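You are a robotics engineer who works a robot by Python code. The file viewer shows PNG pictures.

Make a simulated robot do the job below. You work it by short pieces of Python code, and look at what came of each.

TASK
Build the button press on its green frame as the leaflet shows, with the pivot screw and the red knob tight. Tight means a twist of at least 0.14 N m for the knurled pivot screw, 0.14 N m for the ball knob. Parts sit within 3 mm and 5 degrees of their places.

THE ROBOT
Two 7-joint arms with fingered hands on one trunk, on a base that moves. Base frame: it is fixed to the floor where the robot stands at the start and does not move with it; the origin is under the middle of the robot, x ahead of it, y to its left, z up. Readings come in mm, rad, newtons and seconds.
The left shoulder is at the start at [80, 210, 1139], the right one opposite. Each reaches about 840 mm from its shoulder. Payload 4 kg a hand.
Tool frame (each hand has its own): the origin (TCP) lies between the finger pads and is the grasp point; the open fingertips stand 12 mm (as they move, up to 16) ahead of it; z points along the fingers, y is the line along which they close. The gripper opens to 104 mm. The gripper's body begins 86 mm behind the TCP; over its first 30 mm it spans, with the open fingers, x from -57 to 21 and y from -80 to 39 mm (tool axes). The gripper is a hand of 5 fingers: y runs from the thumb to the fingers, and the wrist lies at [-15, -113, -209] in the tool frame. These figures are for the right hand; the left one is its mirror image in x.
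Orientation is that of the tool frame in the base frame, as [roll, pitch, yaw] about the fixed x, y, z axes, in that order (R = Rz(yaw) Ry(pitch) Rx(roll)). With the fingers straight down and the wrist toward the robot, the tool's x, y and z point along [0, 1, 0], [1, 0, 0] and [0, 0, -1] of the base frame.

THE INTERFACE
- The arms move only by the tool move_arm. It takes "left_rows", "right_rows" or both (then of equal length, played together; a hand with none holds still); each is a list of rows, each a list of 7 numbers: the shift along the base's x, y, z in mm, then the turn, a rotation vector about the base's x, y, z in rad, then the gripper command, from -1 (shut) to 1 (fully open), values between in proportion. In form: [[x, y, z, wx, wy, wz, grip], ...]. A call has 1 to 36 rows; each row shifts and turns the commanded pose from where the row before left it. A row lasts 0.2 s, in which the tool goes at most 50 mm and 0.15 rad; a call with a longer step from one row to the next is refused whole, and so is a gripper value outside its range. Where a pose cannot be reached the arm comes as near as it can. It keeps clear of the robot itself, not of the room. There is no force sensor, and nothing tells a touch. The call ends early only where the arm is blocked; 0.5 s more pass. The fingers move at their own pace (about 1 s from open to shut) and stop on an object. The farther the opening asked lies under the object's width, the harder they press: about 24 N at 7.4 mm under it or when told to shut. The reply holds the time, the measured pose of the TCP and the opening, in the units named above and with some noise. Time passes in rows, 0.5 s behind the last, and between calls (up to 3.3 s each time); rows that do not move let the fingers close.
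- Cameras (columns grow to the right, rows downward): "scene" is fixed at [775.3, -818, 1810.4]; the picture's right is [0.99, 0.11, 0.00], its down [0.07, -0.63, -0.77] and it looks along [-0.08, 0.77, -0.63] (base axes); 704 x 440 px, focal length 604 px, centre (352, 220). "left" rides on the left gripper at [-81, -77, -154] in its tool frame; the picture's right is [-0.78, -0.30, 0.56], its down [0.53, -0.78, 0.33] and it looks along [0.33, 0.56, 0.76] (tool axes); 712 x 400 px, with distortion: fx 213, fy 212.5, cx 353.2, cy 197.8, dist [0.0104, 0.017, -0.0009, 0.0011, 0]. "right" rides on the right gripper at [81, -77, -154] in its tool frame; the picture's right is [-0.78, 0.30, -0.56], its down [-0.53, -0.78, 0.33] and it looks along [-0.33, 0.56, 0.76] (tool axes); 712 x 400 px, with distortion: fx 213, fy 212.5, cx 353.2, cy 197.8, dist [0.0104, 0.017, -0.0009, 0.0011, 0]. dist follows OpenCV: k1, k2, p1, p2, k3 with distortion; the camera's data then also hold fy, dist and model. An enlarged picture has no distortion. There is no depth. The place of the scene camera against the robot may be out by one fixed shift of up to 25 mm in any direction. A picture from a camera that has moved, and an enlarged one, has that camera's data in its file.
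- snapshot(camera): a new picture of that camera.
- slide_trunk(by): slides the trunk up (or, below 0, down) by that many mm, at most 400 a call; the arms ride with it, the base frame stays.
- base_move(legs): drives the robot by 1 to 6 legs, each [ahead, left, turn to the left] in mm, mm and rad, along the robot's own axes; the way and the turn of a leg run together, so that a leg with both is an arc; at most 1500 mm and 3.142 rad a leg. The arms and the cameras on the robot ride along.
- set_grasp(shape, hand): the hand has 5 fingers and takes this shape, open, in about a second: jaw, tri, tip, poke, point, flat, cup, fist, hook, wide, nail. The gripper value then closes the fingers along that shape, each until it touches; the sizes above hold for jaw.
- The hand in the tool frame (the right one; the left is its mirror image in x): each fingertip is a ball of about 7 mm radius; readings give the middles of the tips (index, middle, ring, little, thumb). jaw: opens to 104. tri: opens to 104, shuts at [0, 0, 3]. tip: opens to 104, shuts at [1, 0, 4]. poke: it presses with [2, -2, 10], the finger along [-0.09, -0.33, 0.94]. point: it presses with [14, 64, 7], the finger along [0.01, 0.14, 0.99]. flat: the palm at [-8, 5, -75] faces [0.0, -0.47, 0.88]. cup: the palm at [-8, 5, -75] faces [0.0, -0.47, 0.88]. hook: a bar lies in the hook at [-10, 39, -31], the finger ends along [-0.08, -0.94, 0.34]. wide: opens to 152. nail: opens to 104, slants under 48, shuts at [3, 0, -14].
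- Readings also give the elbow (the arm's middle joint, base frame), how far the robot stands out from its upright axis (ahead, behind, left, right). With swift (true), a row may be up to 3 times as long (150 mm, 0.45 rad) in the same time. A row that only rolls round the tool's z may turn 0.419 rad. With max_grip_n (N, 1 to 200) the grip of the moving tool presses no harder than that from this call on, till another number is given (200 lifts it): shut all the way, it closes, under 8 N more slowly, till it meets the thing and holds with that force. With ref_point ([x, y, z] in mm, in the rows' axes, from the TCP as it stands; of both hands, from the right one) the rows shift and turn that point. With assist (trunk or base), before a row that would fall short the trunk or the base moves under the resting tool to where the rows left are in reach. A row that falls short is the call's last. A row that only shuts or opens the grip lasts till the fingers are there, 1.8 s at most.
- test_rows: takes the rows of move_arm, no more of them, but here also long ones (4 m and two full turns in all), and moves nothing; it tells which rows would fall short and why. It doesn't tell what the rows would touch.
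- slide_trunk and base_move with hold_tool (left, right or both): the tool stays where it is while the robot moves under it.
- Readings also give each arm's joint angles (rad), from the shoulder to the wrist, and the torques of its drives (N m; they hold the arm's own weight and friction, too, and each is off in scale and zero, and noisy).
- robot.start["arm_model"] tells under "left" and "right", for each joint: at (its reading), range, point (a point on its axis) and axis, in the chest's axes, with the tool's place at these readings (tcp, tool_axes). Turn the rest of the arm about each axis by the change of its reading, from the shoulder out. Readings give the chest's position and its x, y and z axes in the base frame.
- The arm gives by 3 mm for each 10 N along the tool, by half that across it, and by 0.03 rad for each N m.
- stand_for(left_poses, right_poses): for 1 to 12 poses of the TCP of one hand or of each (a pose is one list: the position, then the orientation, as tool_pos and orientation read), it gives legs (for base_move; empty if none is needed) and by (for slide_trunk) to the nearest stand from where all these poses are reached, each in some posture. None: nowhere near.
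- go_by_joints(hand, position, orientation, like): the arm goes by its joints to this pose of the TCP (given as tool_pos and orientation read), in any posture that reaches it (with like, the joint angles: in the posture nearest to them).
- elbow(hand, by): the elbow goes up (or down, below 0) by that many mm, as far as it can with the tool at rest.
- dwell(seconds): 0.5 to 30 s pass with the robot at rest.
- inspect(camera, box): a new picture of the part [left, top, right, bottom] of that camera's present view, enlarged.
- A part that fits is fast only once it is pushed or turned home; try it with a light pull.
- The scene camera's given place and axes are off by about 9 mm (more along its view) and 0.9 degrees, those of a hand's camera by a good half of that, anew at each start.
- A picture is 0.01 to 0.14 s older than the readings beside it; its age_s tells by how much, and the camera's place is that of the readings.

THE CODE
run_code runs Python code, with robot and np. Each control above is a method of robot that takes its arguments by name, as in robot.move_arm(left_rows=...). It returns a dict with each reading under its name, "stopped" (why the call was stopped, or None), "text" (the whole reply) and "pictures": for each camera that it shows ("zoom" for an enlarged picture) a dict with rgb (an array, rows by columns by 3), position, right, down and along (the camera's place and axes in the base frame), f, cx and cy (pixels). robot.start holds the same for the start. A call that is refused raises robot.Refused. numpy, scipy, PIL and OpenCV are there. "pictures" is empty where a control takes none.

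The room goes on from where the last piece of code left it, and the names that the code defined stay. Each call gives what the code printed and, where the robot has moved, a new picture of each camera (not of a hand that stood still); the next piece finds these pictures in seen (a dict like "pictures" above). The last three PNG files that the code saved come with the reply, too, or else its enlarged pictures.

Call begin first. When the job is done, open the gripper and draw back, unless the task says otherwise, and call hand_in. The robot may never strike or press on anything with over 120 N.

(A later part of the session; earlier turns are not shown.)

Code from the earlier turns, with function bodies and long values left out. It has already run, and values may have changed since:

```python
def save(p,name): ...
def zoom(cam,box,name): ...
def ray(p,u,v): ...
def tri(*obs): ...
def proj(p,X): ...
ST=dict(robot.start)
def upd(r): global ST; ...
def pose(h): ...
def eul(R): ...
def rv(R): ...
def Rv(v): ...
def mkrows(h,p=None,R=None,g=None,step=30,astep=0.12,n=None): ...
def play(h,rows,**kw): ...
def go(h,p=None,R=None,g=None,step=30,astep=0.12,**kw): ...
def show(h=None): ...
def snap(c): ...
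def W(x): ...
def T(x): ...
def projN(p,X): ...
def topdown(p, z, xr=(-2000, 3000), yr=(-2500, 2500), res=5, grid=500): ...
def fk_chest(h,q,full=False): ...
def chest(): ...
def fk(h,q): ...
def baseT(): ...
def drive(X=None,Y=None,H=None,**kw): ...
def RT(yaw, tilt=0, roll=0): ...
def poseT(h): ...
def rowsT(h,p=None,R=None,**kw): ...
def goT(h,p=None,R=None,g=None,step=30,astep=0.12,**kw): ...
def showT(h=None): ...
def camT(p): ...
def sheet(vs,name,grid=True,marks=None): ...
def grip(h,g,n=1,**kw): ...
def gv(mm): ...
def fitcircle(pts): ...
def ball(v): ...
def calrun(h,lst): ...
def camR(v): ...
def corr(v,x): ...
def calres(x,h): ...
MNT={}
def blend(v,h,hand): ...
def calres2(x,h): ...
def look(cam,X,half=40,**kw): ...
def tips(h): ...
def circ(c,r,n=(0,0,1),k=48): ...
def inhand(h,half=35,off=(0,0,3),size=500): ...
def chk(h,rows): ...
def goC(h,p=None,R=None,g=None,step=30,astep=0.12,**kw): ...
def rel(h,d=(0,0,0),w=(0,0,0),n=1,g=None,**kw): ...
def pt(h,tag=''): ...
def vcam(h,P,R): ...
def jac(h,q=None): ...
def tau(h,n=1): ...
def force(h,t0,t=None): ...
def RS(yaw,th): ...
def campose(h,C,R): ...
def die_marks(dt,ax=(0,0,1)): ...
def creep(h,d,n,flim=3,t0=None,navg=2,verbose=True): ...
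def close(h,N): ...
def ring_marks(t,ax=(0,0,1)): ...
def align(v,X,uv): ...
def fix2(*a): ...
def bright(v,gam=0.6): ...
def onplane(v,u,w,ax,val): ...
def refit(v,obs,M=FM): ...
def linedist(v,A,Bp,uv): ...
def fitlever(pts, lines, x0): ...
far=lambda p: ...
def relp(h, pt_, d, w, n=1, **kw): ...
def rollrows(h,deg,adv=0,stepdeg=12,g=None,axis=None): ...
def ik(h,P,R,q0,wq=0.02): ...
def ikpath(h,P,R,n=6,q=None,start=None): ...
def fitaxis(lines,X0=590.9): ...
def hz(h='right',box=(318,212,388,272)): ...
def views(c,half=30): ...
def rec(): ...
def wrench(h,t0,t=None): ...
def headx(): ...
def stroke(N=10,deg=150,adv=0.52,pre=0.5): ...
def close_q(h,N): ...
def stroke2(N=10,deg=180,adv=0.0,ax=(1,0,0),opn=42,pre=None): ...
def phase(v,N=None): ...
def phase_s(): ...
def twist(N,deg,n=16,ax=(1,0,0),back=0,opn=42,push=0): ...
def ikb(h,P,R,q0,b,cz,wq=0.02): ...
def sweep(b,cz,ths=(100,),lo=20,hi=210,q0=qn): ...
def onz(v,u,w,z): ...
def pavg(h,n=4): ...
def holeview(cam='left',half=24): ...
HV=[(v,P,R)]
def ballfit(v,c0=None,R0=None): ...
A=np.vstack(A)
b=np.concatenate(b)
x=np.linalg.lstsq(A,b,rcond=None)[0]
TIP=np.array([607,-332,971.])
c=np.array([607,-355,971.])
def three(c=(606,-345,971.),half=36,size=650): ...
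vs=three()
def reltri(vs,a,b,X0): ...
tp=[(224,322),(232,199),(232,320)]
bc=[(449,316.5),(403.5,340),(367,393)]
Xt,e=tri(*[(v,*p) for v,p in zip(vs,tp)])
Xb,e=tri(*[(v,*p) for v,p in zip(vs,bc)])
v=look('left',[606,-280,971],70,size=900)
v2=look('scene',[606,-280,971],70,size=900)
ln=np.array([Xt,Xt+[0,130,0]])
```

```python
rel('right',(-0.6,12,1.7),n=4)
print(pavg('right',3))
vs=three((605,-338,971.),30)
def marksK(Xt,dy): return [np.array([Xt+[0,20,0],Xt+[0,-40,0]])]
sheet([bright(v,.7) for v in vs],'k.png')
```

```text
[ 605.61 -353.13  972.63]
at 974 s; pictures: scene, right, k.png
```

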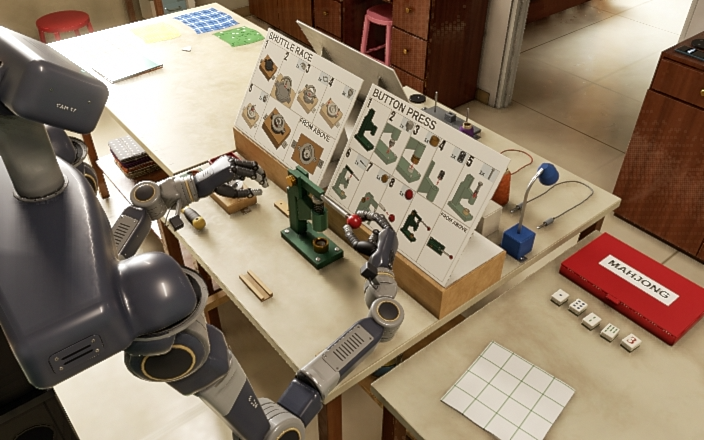

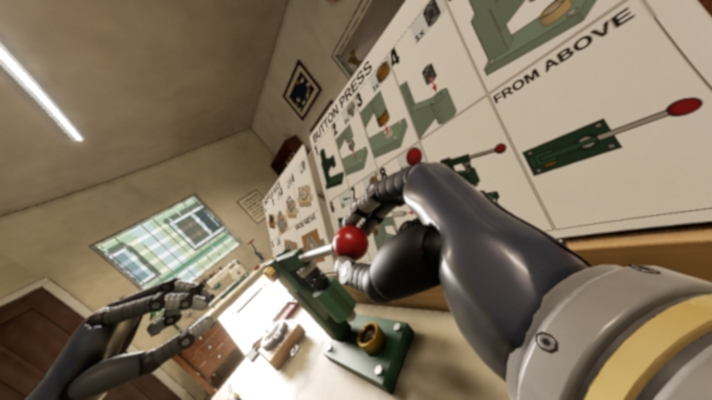

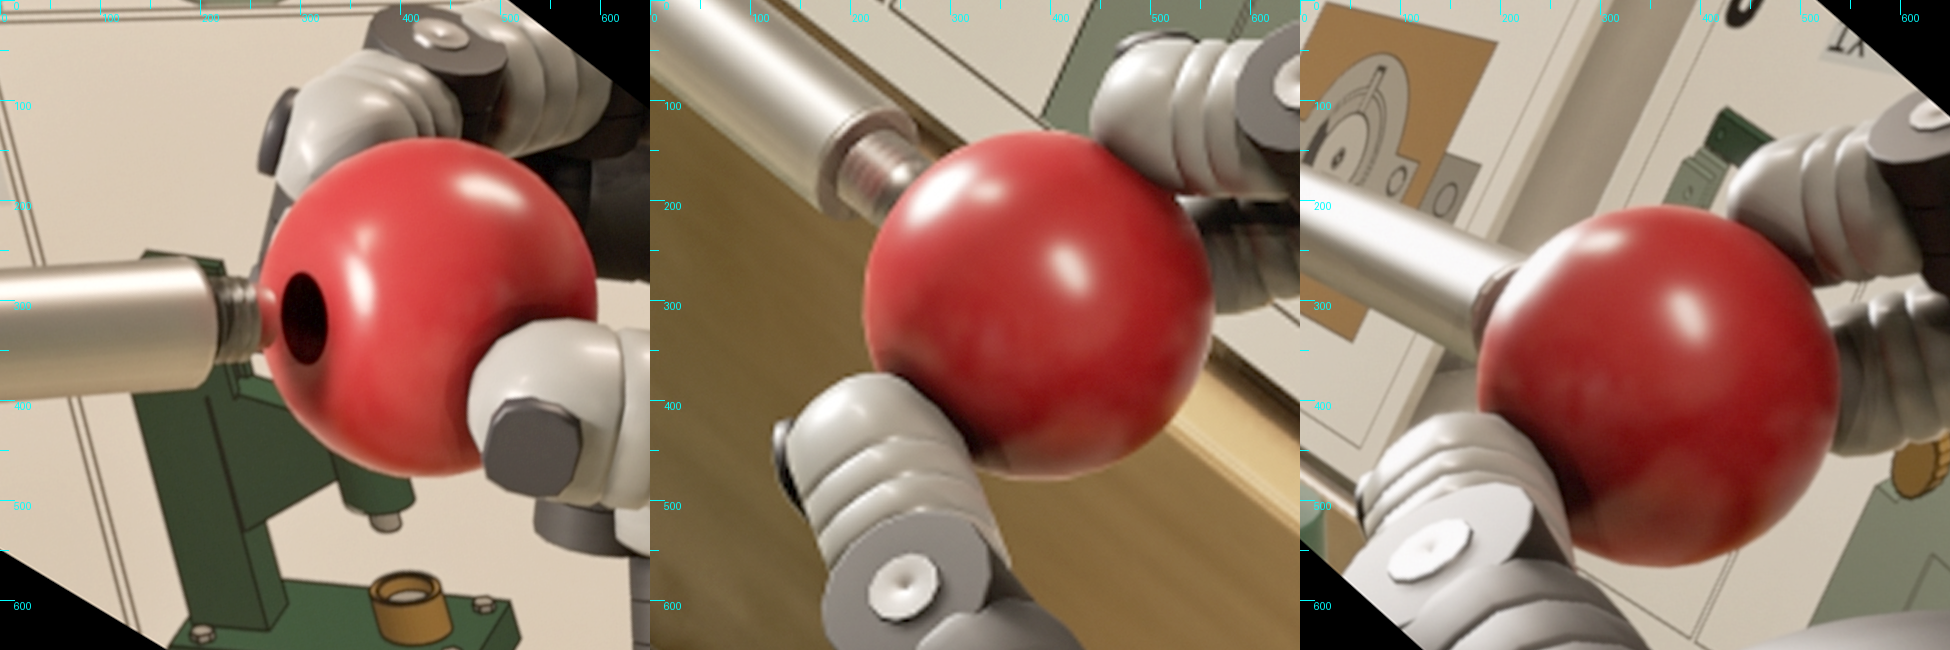

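```python
print(proj(vs[1],Xt), proj(vs[0],Xt))
print(reltri(vs[:2],[(263,318),(267,200)],[(428,307),(389,305.5)],Xt))
print(reltri(vs[:2],[(263,318),(267,200)],[(304.5,318.5),None],Xt))
```

```text
[263.55 209.66] [263.04 310.03]
(array([ -0.07, -18.02,  -0.4 ]), array([[-0.2 , -0.24, -0.37],
       [ 0.2 ,  0.24,  0.37]]))
(array([-1.88, -3.29, -0.06]), array([[-0.,  0.,  0.]]))
at 974 s; pictures: none, as the robot has not moved
```

```python
print(chk('right',rollrows('right',-50,0,10,axis=(0,1,0))+rollrows('right',185,0,8,axis=(0,1,0))))
rel('right',(0,1,0.3))
t0=tau('right',5)
creep('right',(0,1.0,0),10,flim=2.5,t0=t0)
vs=three((605,-338,971.),30)
sheet([bright(v,.7) for v in vs],'k.png')
```

```text
True
1 [ 604.43 -350.58  973.8 ] [-0.19 -0.25  0.13]
2 [ 604.43 -350.58  973.8 ] [0.08 0.1  0.13]
3 [ 604.29 -348.18  972.5 ] [-0.16 -0.3   0.04]
4 [ 604.79 -348.82  973.1 ] [-0.11 -0.09 -0.61]
5 [ 605.78 -347.68  973.  ] [-0.46 -0.33 -0.9 ]
6 [ 605.14 -346.91  972.  ] [-0.06  0.04  0.14]
7 [ 604.72 -344.93  972.3 ] [ 0.17 -0.91 -0.2 ]
8 [ 605.14 -345.92  972.4 ] [ 0.21 -2.9  -0.2 ]
at 985 s; pictures: scene, right, k.png
```

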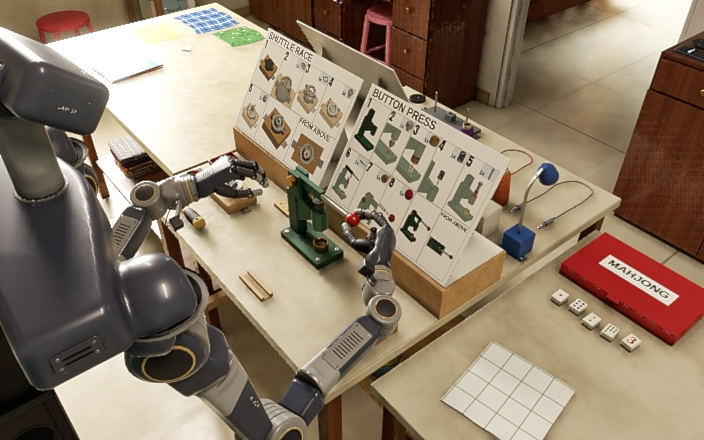

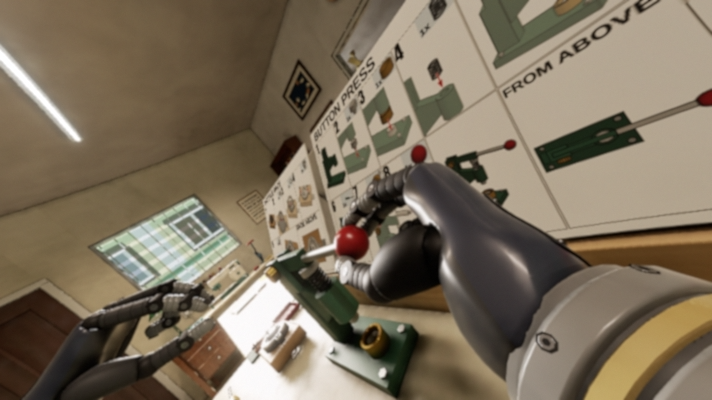

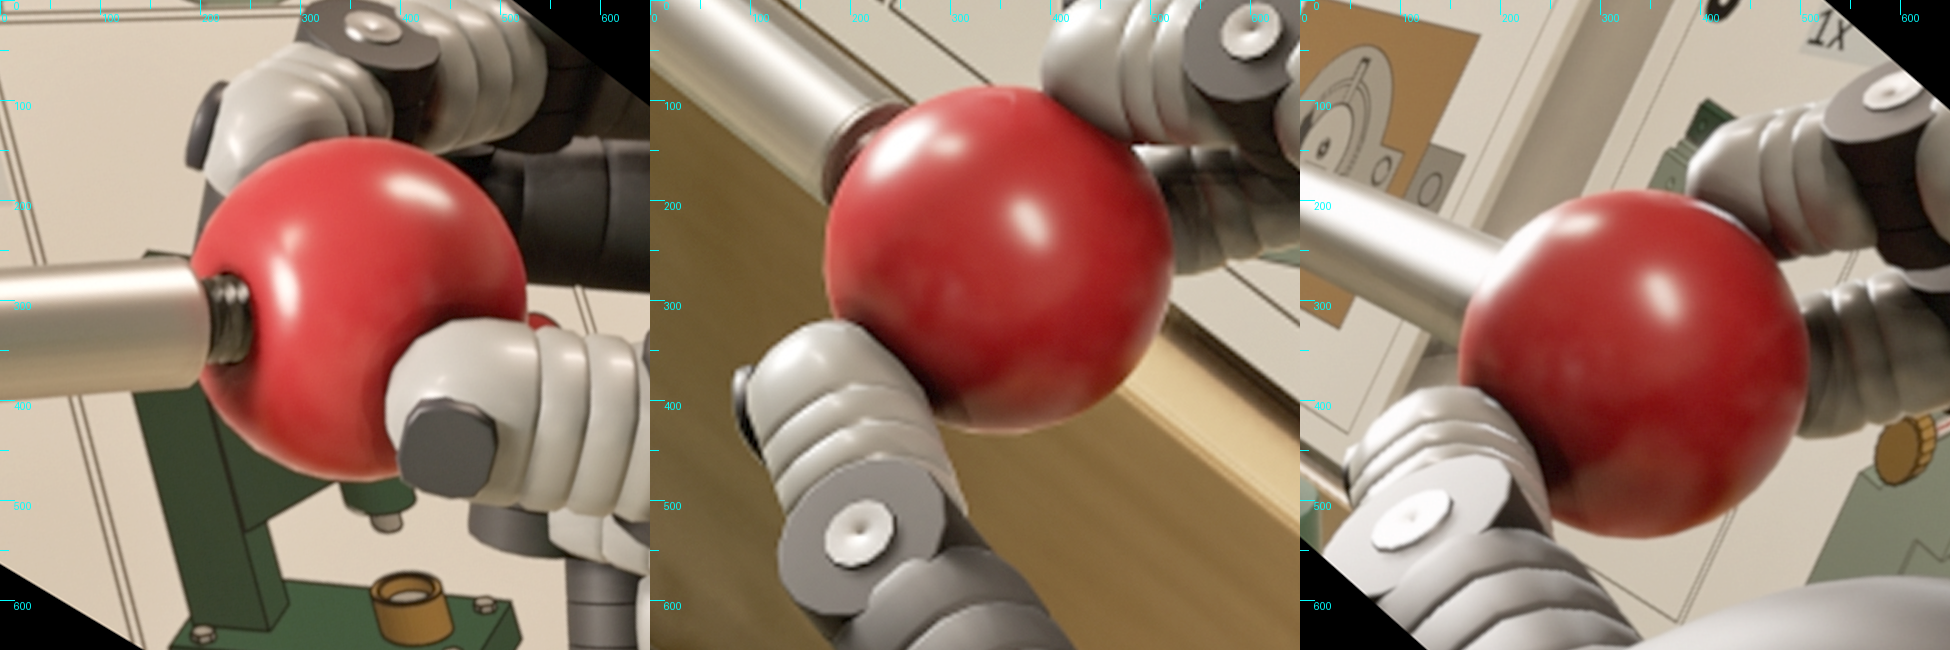

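```python
AY=(0,1,0)
play('right',rollrows('right',-45,0,8,axis=AY))
print(pavg('right',3),ST['right_joint angles'],ST['right_finger_gap'],ST['right_elbow'])
va=look('left',np.array([605,-338,971.]),30,size=600)
play('right',rollrows('right',90,0.3,7,axis=AY))
print(pavg('right',3),ST['right_joint angles'],ST['right_finger_gap'])
vb=look('left',np.array([605,-338,971.]),30,size=600)
play('right',rollrows('right',90,0.3,7,axis=AY))
print(pavg('right',3),ST['right_joint angles'],ST['right_finger_gap'])
vc=look('left',np.array([605,-338,971.]),30,size=600)
sheet([bright(v,.7) for v in (va,vb,vc)],'k.png')
```

```text
[ 604.25 -344.6   973.33] [0.096, 0.672, -0.323, 0.646, 2.454, -1.391, -1.499] 24.6 [612.5, -220.6, 928.4]
[ 605.71 -344.64  974.4 ] [0.606, 0.621, -0.967, 1.45, 1.398, -0.756, 1.035] 24.0
[ 603.85 -345.    972.2 ] [0.291, 1.14, -0.901, 0.792, 1.792, -1.632, 2.187] 24.0
at 995 s; pictures: scene, right, k.png
```

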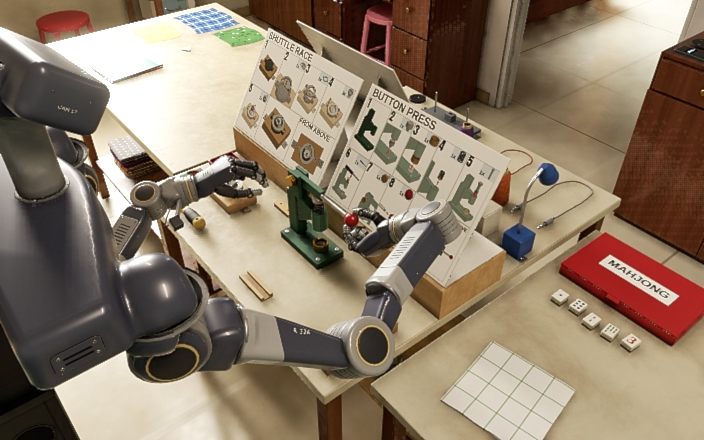

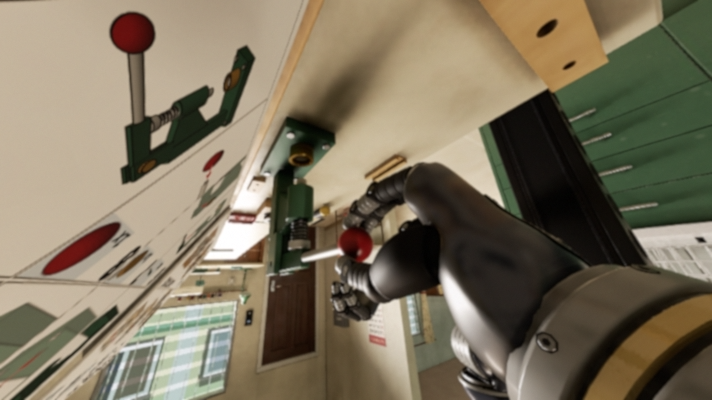

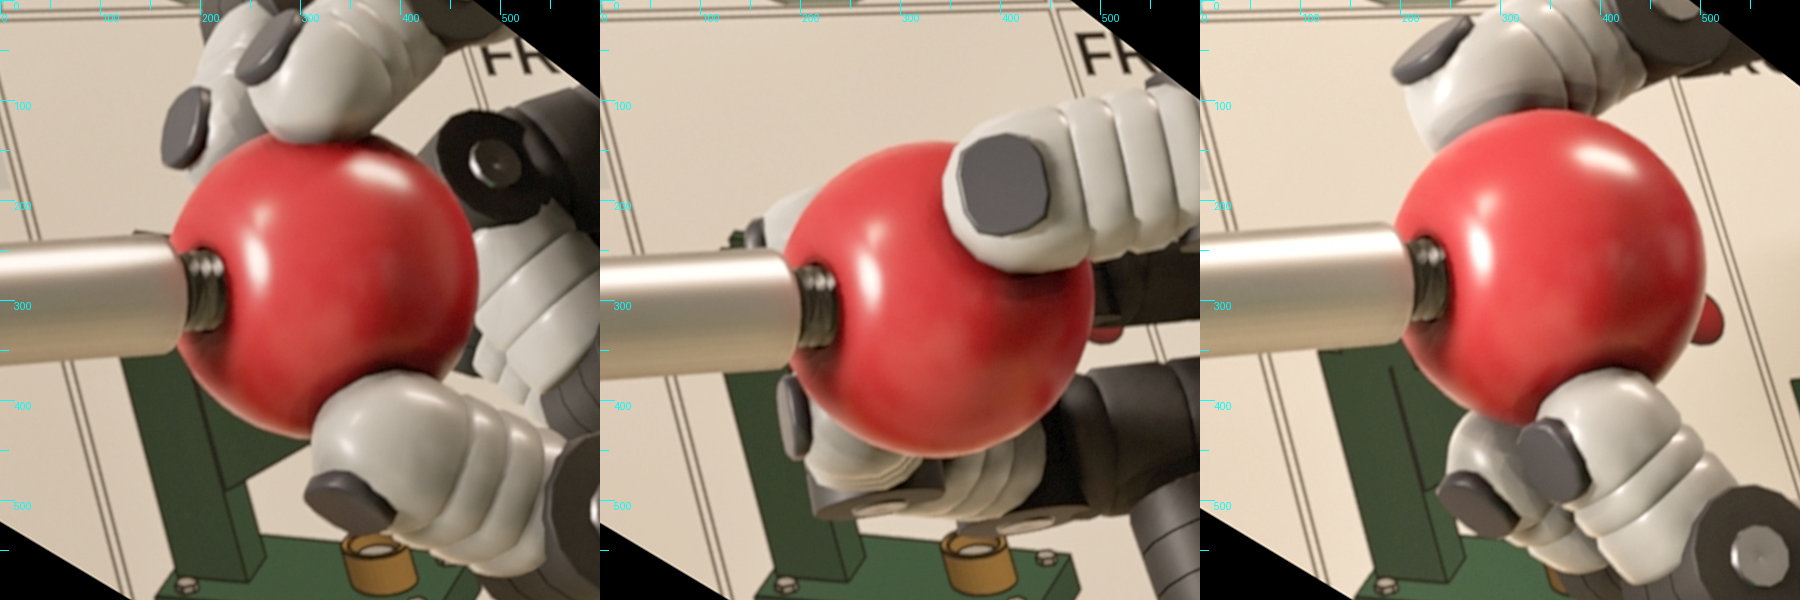

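```python
vs=three((605,-335,971.),45)
vi=inhand('right')
print(ST['right_fingertips'])
sheet([bright(v,.7) for v in vs],'k.png',marks=[Xt,np.array([Xt,Xt+[0,60,0]]),poseT('right')[0]])
sheet([vi],'i.png',marks=[poseT('right')[0]+poseT('right')[1]@np.array([0,0,4.])])
```

```text
[[8.8, 16.1, 4.8], [-8.4, 19.1, 3.0], [-24.7, -3.3, -65.1], [-36.9, -4.8, -71.8], [0.7, -20.0, 3.3]]
at 995 s; pictures: k.png, i.png
```

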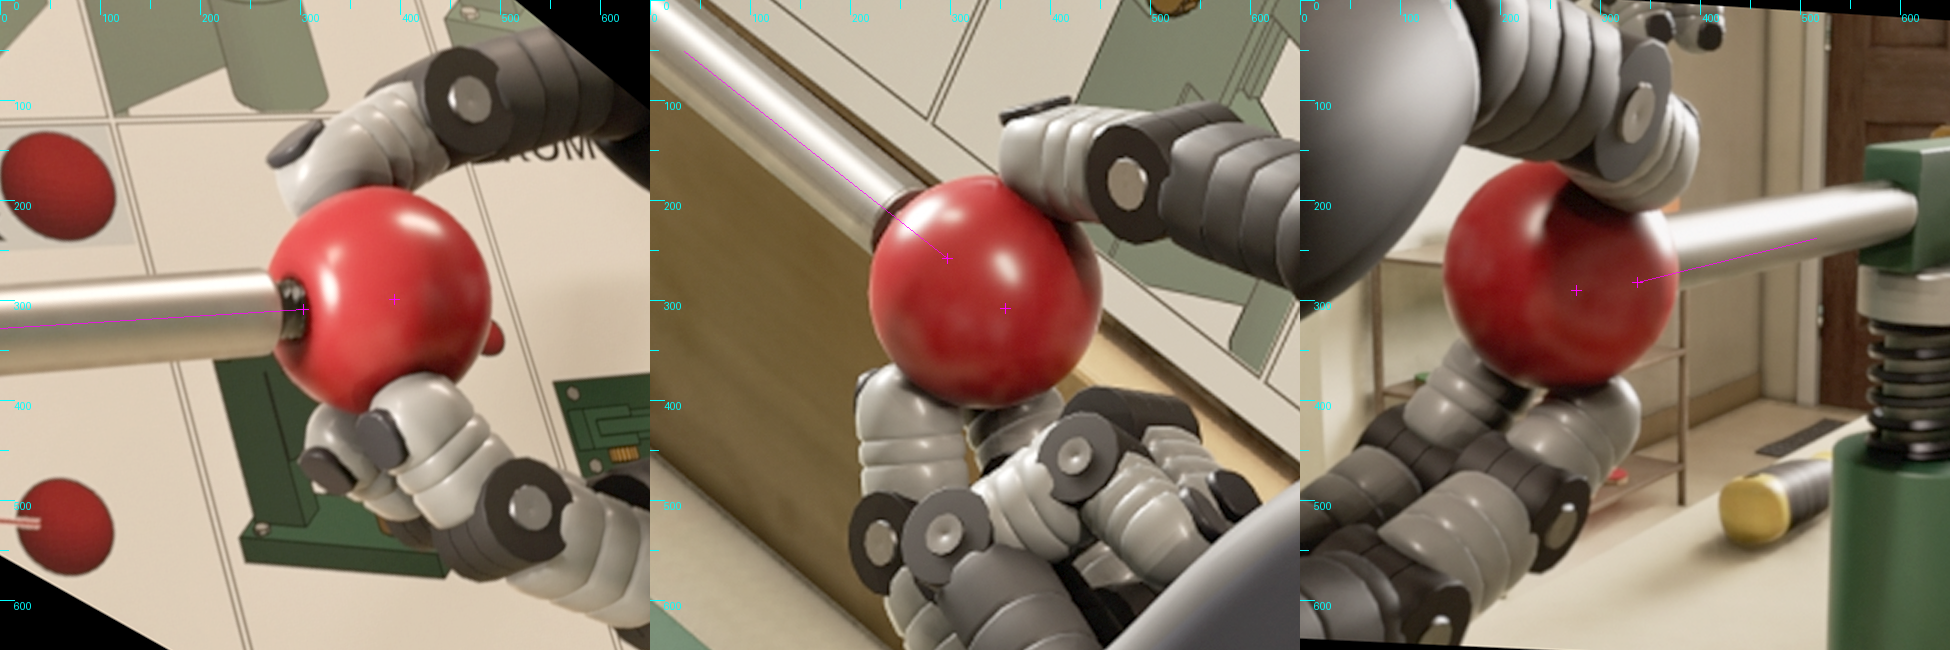

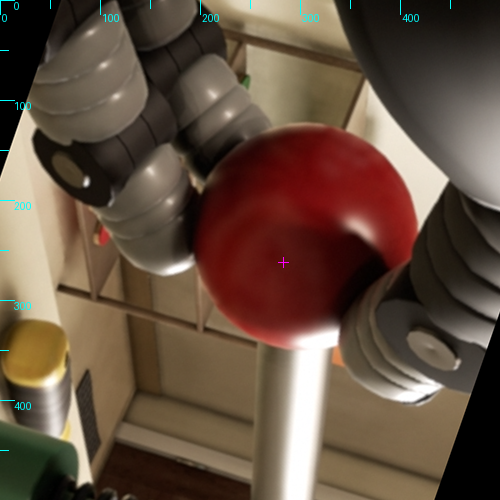

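```python
t1=tau('right',4)
LV=lambda: bright(look('left',np.array([605,-338,971.]),30,size=600),.7)
v0=LV()
out=[v0]
for i in range(4):
    rel('right',(0.4,-1.0,0));print(poseT('right')[0],force('right',t1,tau('right',3)),ST['right_finger_gap'])
    if i in(1,3): out.append(LV())
sheet(out,'k.png')
```

```text
[ 605.21 -344.43  973.2 ] [ 0.09  1.24 -0.15] 24.1
[ 605.85 -344.5   973.2 ] [ 0.06  1.59 -0.29] 24.1
[ 606.77 -343.87  972.6 ] [ 0.17  2.93 -0.31] 24.1
[ 605.99 -345.07  972.1 ] [0.13 4.74 0.  ] 23.9
at 1003 s; pictures: scene, k.png
```

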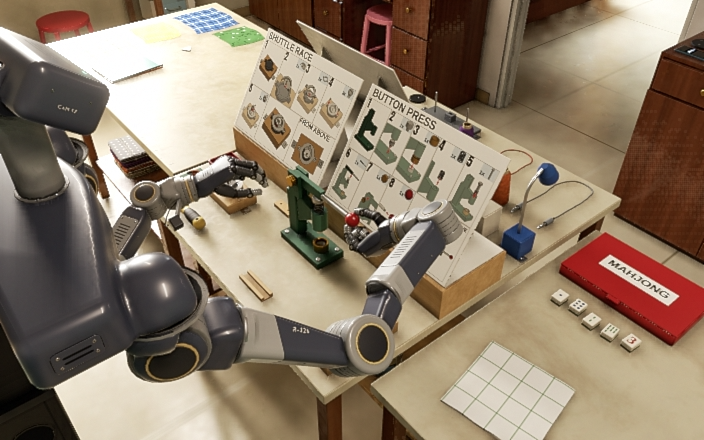

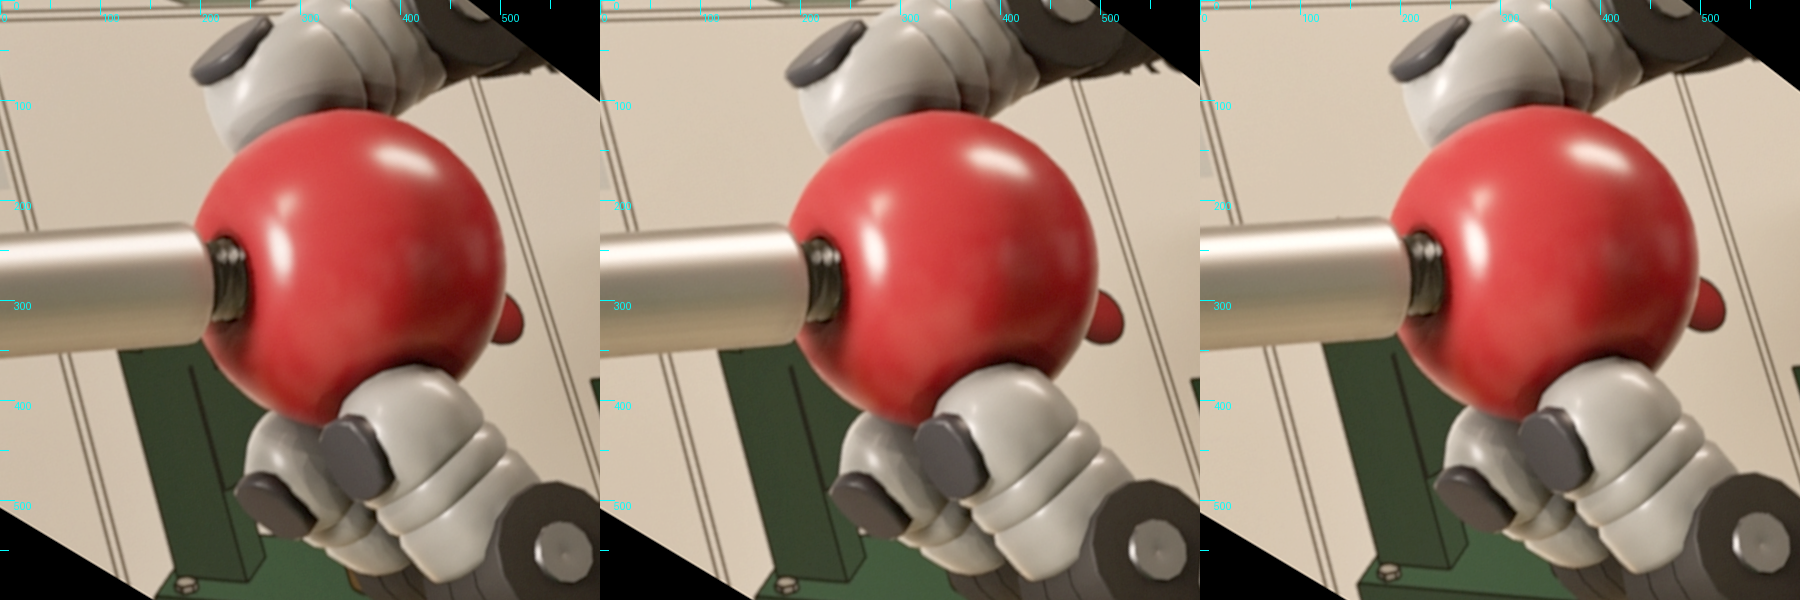

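```python
rel('right',(0,1.5,0))
te=tau('right',8)
grip('right',gv(48));upd(robot.dwell(seconds=0.5))
tb=tau('right',8);print(wrench('right',tb,te),pavg('right',4))
vs=three((605,-335,971.),40)
sheet([bright(v,.7) for v in vs],'k.png',marks=[Xt,np.array([Xt,Xt+[0,60,0]]),poseT('right')[0]])
vi=inhand('right');print(ball(vi))
sheet([vi],'i.png',marks=[poseT('right')[0]+poseT('right')[1]@np.array([0,0,4.])])
```

```text
[ 0.31  2.35 -1.59  0.04  0.01  0.03] [ 606.8  -345.74  972.5 ]
(array([280.61, 235.45, 108.44]), np.float64(0.6677471636952999))
at 1014 s; pictures: scene, right, k.png, i.png
```

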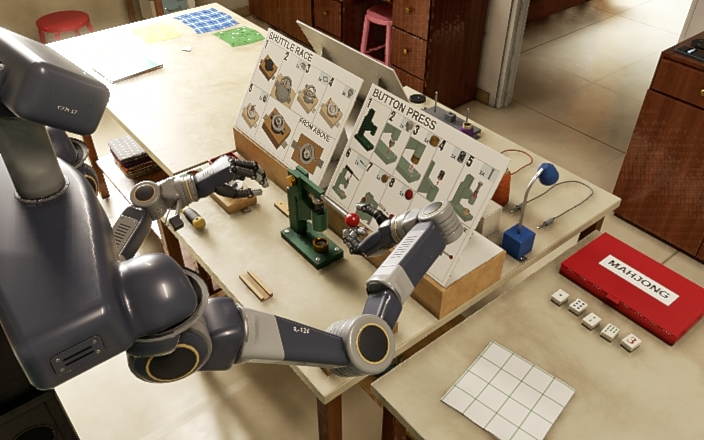

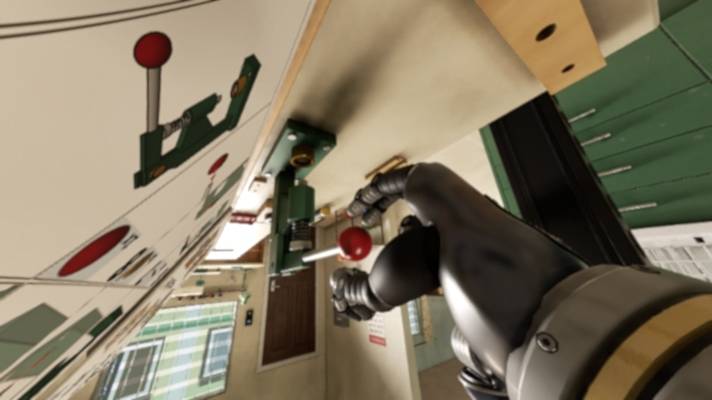

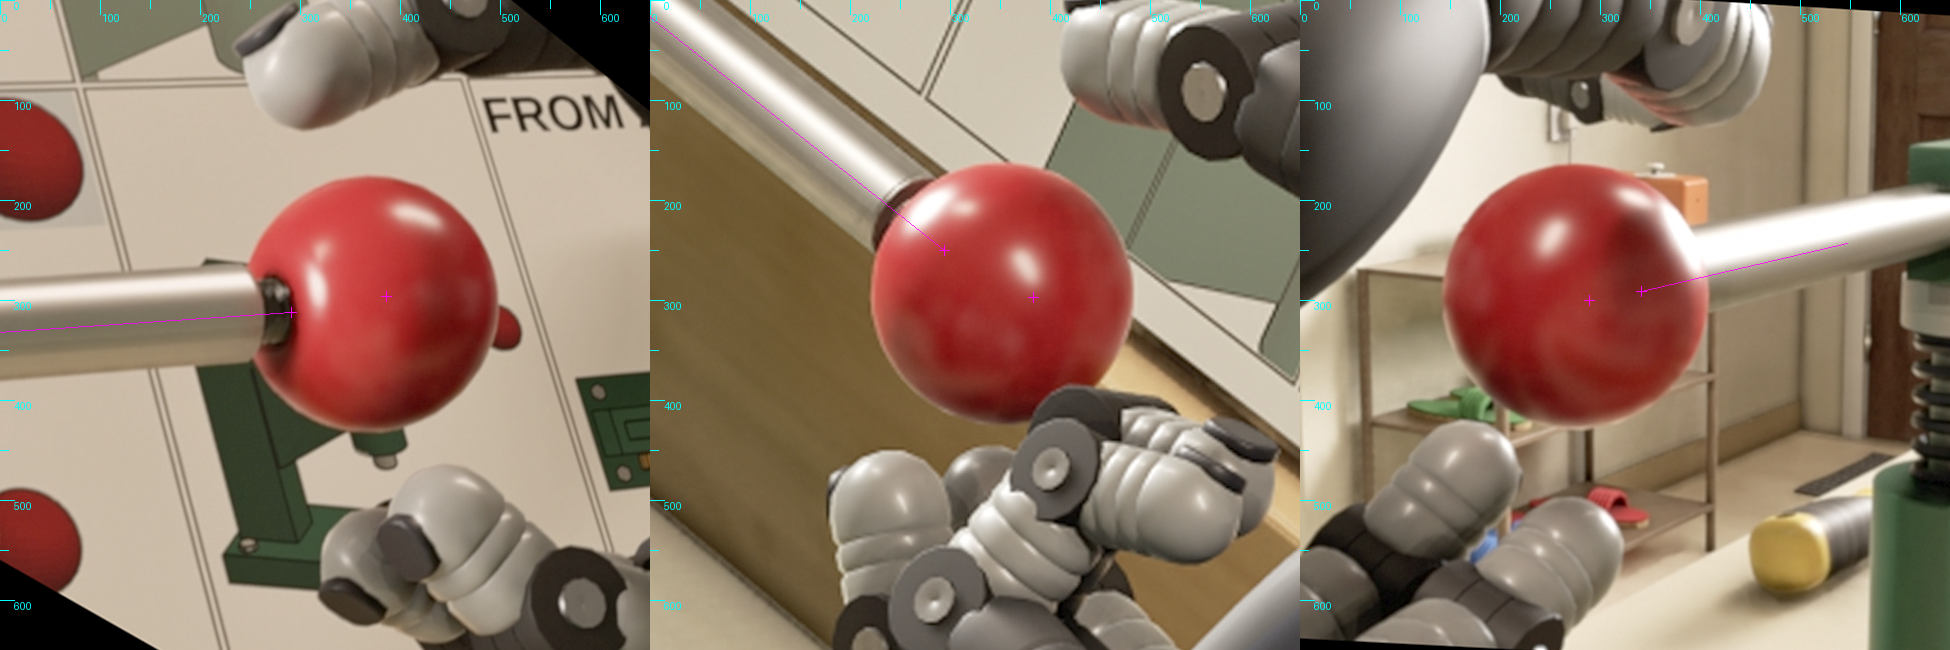

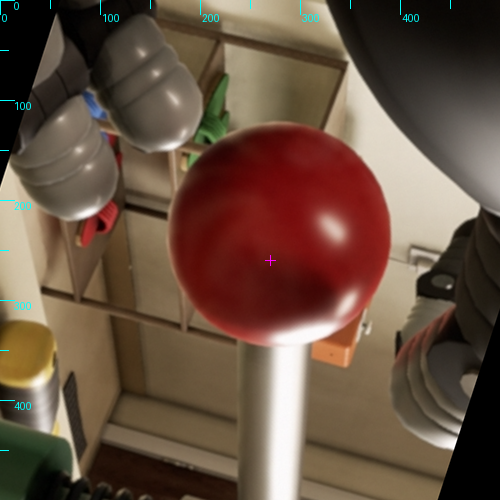

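```python
def ballT(p):
    # ball ray in the tool frame from a fixed zoom
    b=ball(p)[0];t,Rm=MNT['right']
    return b
def hb():
    p=hz();b=ball(p)[0];return p,b
pa,ba=hb();Pa=pavg('right',2)
play('right',rollrows('right',-180,0,12,axis=AY))
pb,bb=hb();Pb=pavg('right',4)
print(ba,bb,Pa,Pb,pa['rgb'].shape,pa['f'],pa['cx'],pa['cy'])
P,R=pose('right')
def JJ(p):
    P,R=pose('right');C=P+R@np.array([0,0,4.]);u0=proj(p,C);return u0,np.array([proj(p,C+R[:,i])-u0 for i in range(3)]).T
u0,Jh=JJ(pb);print(u0,Jh)
sheet([pa,pb],'i.png')
```

```text
[368.28 211.45 115.3 ] [322.06 211.88 112.36] [ 606.84 -345.78  972.5 ] [ 607.25 -346.22  972.67] (398, 712, 3) 1410.6 357.5 -94.5
[347.58 168.97] [[-5.74  2.21 -4.05]
 [-3.51 -6.45  1.42]]
at 1019 s; pictures: scene, right, i.png
```

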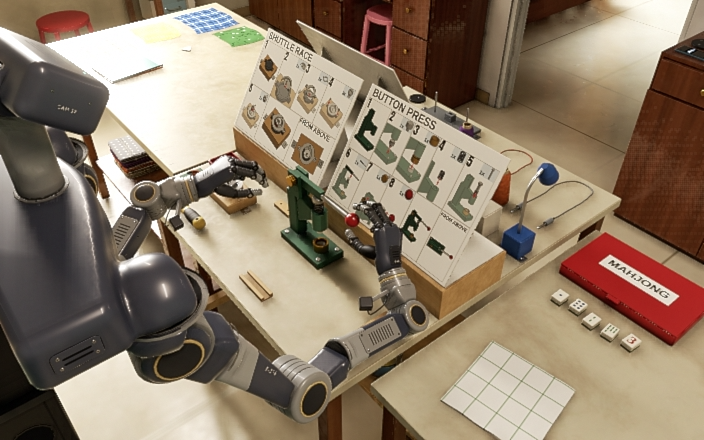

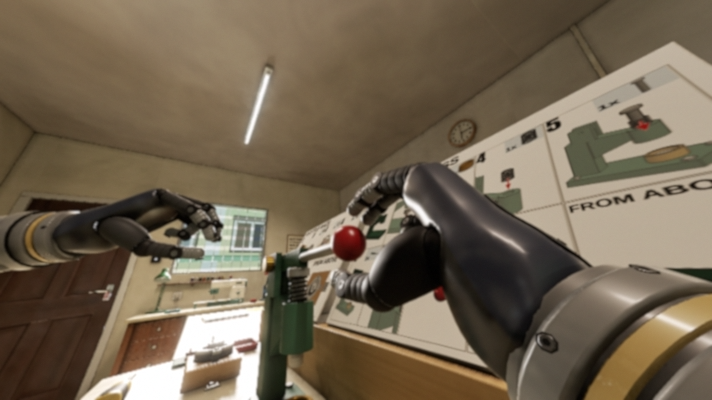

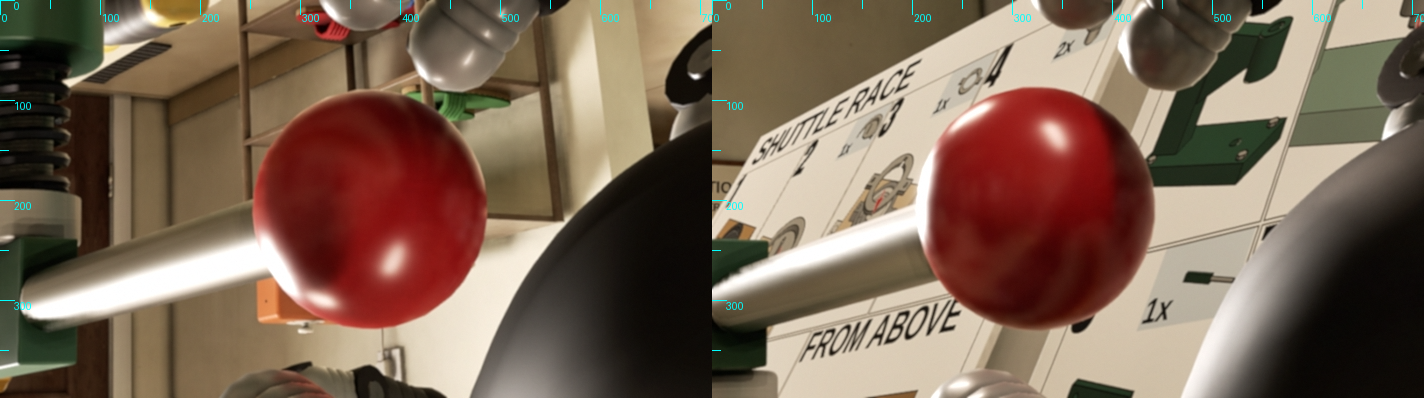

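```python
rel('right',(-3.2,0.7,-0.2))
print(pavg('right',3),hb()[1])
close_q('right',10);p0,b0=hb();v0=LV();print('closed',b0,ST['right_finger_gap'])
play('right',rollrows('right',90,0.3,8,axis=AY));p1,b1=hb();print(b1,ST['right_finger_gap'])
play('right',rollrows('right',90,0.3,8,axis=AY));p2,b2=hb();print(b2,ST['right_finger_gap'])
te=tau('right',5);v1=LV()
grip('right',gv(48));upd(robot.dwell(seconds=0.5))
tb=tau('right',5);print(wrench('right',tb,te),pavg('right',3),hb()[1])
sheet([v0,v1,LV()],'k.png')
```

```text
[ 602.48 -345.52  973.73] [350.96 214.72 111.18]
closed [352.99 204.49 105.31] 23.0
[346.4  210.68 112.73] 22.0
[345.87 215.1  117.07] 22.0
[-1.05  1.8  -1.52 -0.03 -0.16 -0.29] [ 602.81 -347.26  974.1 ] [343.09 201.42 116.09]
at 1036 s; pictures: scene, right, k.png
```

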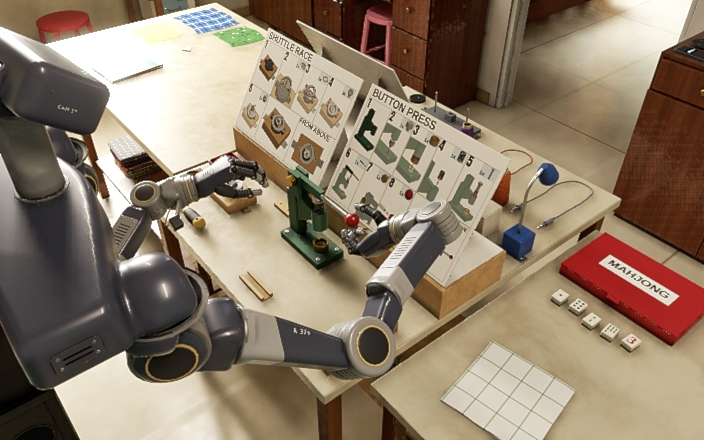

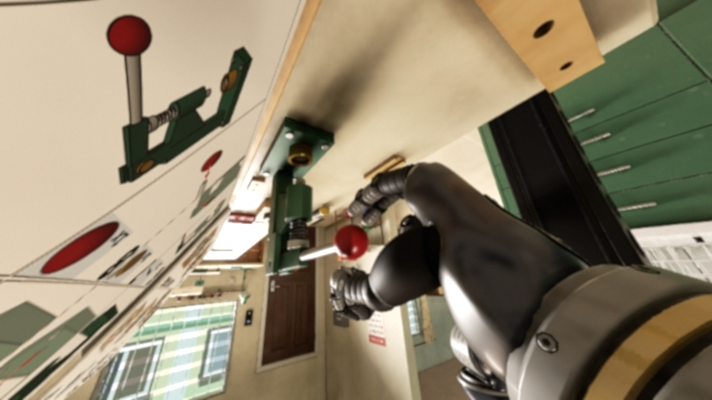

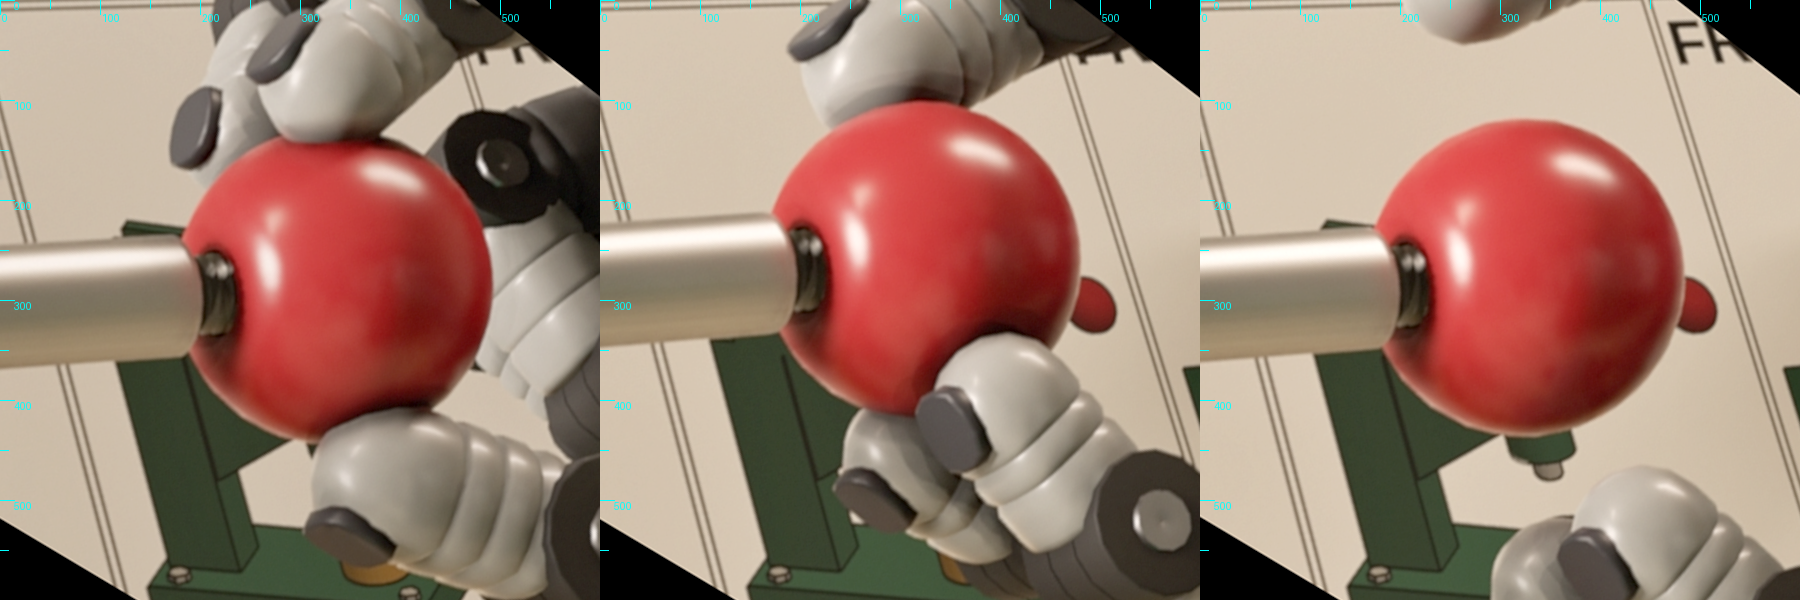

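```python
def gapv():
    v=look('left',np.array([604,-330,972.]),13,size=480);return bright(v,.7)
def kstroke(N=10,deg=180,pre=None,n=5,adv=0.6):
    play('right',rollrows('right',-deg,0,12,axis=AY))
    if pre is not None: rel('right',pre)
    b_=hb()[1];P0=pavg('right',2)
    close_q('right',N);b0=hb()[1];g0=ST['right_finger_gap']
    play('right',rollrows('right',deg,adv,8,axis=AY));b1=hb()[1];g1=ST['right_finger_gap']
    te=tau('right',n);P1=poseT('right')[0]
    grip('right',gv(48));upd(robot.dwell(seconds=0.5))
    tb=tau('right',n);P2=pavg('right',2)
    print('P0',P0,'P1',P1,'P2',P2,'gap',g0,g1,'w',wrench('right',tb,te));print('   ball',b_[:2],b0[:2],b1[:2],hb()[1][:2],'q',ST['right_joint angles'])
GV=[gapv()]
kstroke(pre=(0.8,2.0,-1.2));GV.append(gapv())
sheet(GV,'k.png')
```

```text
P0 [ 605.74 -343.83  971.95] P1 [ 603.52 -343.72  970.7 ] P2 [ 603.52 -344.01  970.6 ] gap 22.5 22.5 w [0.75 0.59 0.37 0.06 0.08 0.17]
   ball [345.01 200.79] [349.68 199.4 ] [344.32 205.81] [344.36 207.36] q [0.309, 1.157, -0.979, 0.791, 1.864, -1.595, 2.171]
at 1055 s; pictures: scene, k.png
```

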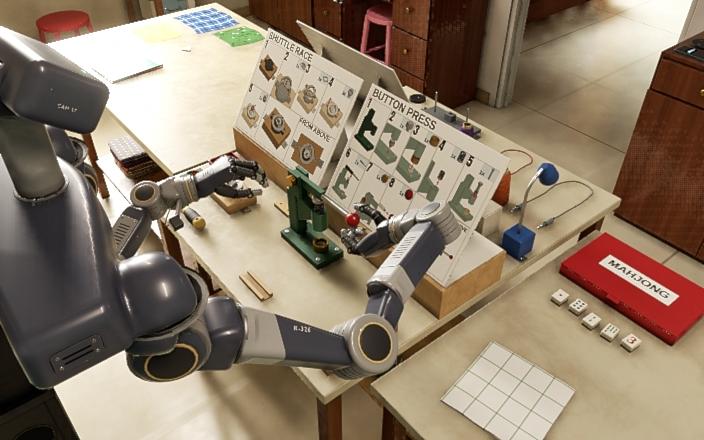

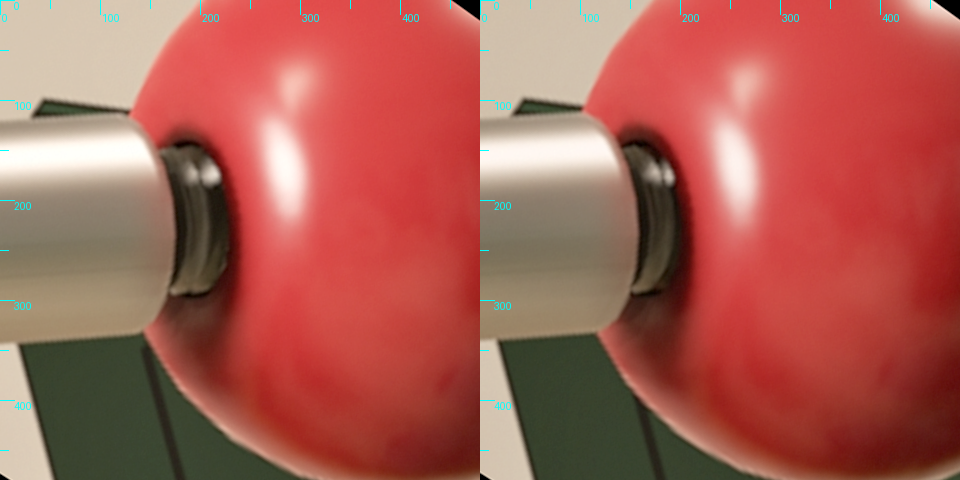

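```python
for i in range(3):
    kstroke(pre=(0,0.3,0.4 if i==0 else 0),n=3);GV.append(gapv())
    if ST['right_finger_gap']<40: break
sheet(GV[-4:],'k.png')
```

```text
P0 [ 604.01 -343.58  973.  ] P1 [ 602.95 -342.45  972.1 ] P2 [ 602.91 -342.7   972.4 ] gap 22.0 21.2 w [ 1.19  0.44 -1.62  0.02  0.1   0.24]
   ball [365.59 209.82] [363.84 201.31] [356.68 211.01] [359.17 204.32] q [0.298, 1.148, -0.937, 0.794, 1.826, -1.613, 2.18]
P0 [ 604.93 -343.3   970.9 ] P1 [ 602.88 -342.81  969.9 ] P2 [ 604.08 -343.58  972.  ] gap 24.1 23.7 w [1.87 0.96 1.34 0.1  0.2  0.37]
   ball [341.26 204.57] [348.64 196.63] [341.65 201.74] [338.9  207.47] q [0.325, 1.171, -1.019, 0.808, 1.894, -1.578, 2.176]
P0 [ 604.22 -343.8   971.05] P1 [ 604.86 -342.52  972.8 ] P2 [ 604.65 -343.58  973.  ] gap 22.8 22.4 w [-1.34  2.68 -1.    0.1  -0.21 -0.39]
   ball [353.23 210.82] [359.92 194.03] [355.52 206.71] [354.24 212.97] q [0.304, 1.154, -0.955, 0.794, 1.838, -1.604, 2.171]
at 1104 s; pictures: scene, k.png
```

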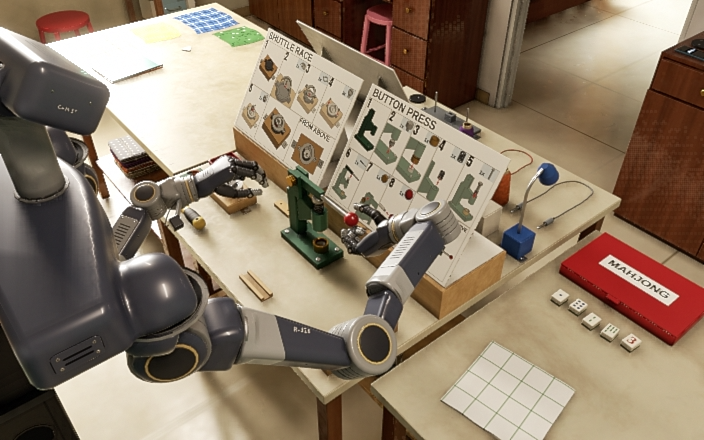

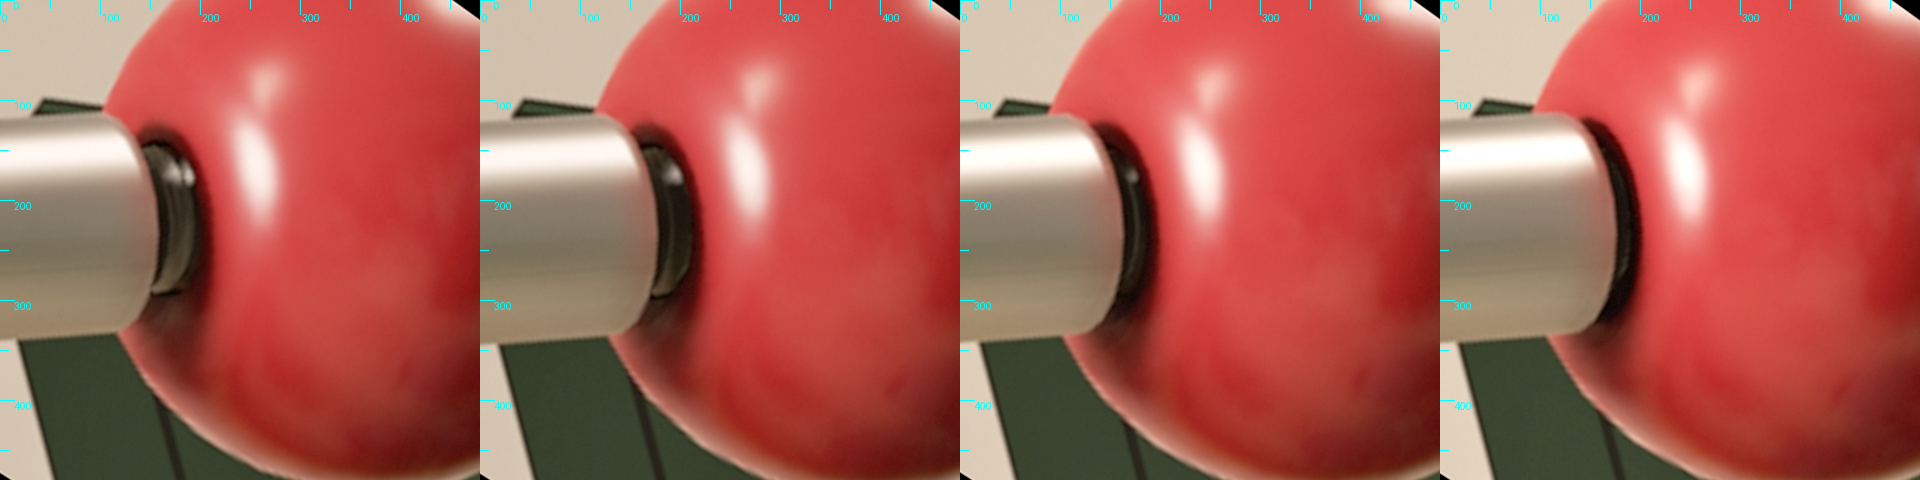

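```python
def thnow():
    y=poseT('right')[1][:,1];return np.degrees(np.arctan2(y[0],y[2]))%360
def kstroke2(N=10,pre=None,th0=25,parts=4,dp=45):
    play('right',rollrows('right',th0-thnow(),0,12,axis=AY))
    if pre is not None: rel('right',pre)
    b_=hb()[1];P0=pavg('right',2)
    close_q('right',N);b0=hb()[1];g0=ST['right_finger_gap'];print('P0',P0,'ball',b_[:2],b0[:2],'gap',g0)
    ok=True
    for i in range(parts):
        play('right',rollrows('right',dp,0.15,8,axis=AY));b1=hb()[1];g1=ST['right_finger_gap']
        print('  th %.0f'%thnow(),poseT('right')[0],b1[:2],g1,np.array(ST['right_fingertips'])[[0,1,4]].tolist())
        if abs(g1-g0)>2.0 or np.linalg.norm(b1[:2]-b0[:2])>28: ok=False;break
    grip('right',gv(48));upd(robot.dwell(seconds=0.5));print('  open',pavg('right',2),hb()[1][:2],ok)
    GV.append(gapv());return ok
if kstroke2(pre=(0,1.6,-0.4)): kstroke2(pre=(0,0.6,0))
sheet(GV[-3:],'k.png')
```

```text
P0 [ 605.39 -341.14  971.3 ] ball [341.26 205.76] [351.62 196.51] gap 22.3
  th 70 [ 603.87 -341.25  972.6 ] [349.03 194.88] 23.6 [[8.5, 18.8, 4.0], [-9.5, 17.9, 3.6], [-0.4, -20.7, 2.6]]
  th 115 [ 603.37 -341.32  972.3 ] [344.96 192.71] 23.6 [[8.5, 18.8, 4.0], [-9.5, 17.9, 3.6], [-0.4, -20.7, 2.6]]
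  th 160 [ 604.79 -340.75  972.6 ] [341.54 189.77] 24.1 [[8.5, 18.8, 4.0], [-9.5, 17.9, 3.6], [0.6, -20.4, 3.5]]
  th 205 [ 604.51 -340.75  972.6 ] [341.65 200.45] 22.9 [[10.0, 18.2, 4.0], [-9.5, 17.9, 3.6], [-1.1, -20.4, 2.5]]
  open [ 604.29 -342.24  972.4 ] [340.66 210.11] True
P0 [ 604.47 -341.99  970.2 ] ball [362.57 201.4 ] [368.67 197.13] gap 25.8
  th 70 [ 604.65 -340.75  970.7 ] [362.09 193.89] 25.0 [[9.1, 19.3, 4.2], [-8.1, 20.6, 3.6], [1.6, -20.5, 2.7]]
  th 115 [ 605.   -340.97  970.5 ] [355.78 196.62] 24.3 [[9.1, 19.3, 4.2], [-9.5, 19.7, 3.7], [1.6, -20.5, 2.7]]
  th 160 [ 604.72 -340.68  970.4 ] [357.21 200.54] 24.2 [[9.1, 18.3, 3.2], [-9.5, 19.7, 3.7], [1.6, -20.5, 2.7]]
  th 205 [ 603.44 -340.54  971.  ] [362.36 207.54] 25.7 [[9.1, 18.3, 3.2], [-7.3, 19.4, 4.0], [-0.7, -20.4, 3.2]]
  open [ 603.52 -340.9   970.85] [360.32 213.94] True
at 1136 s; pictures: scene, k.png
```

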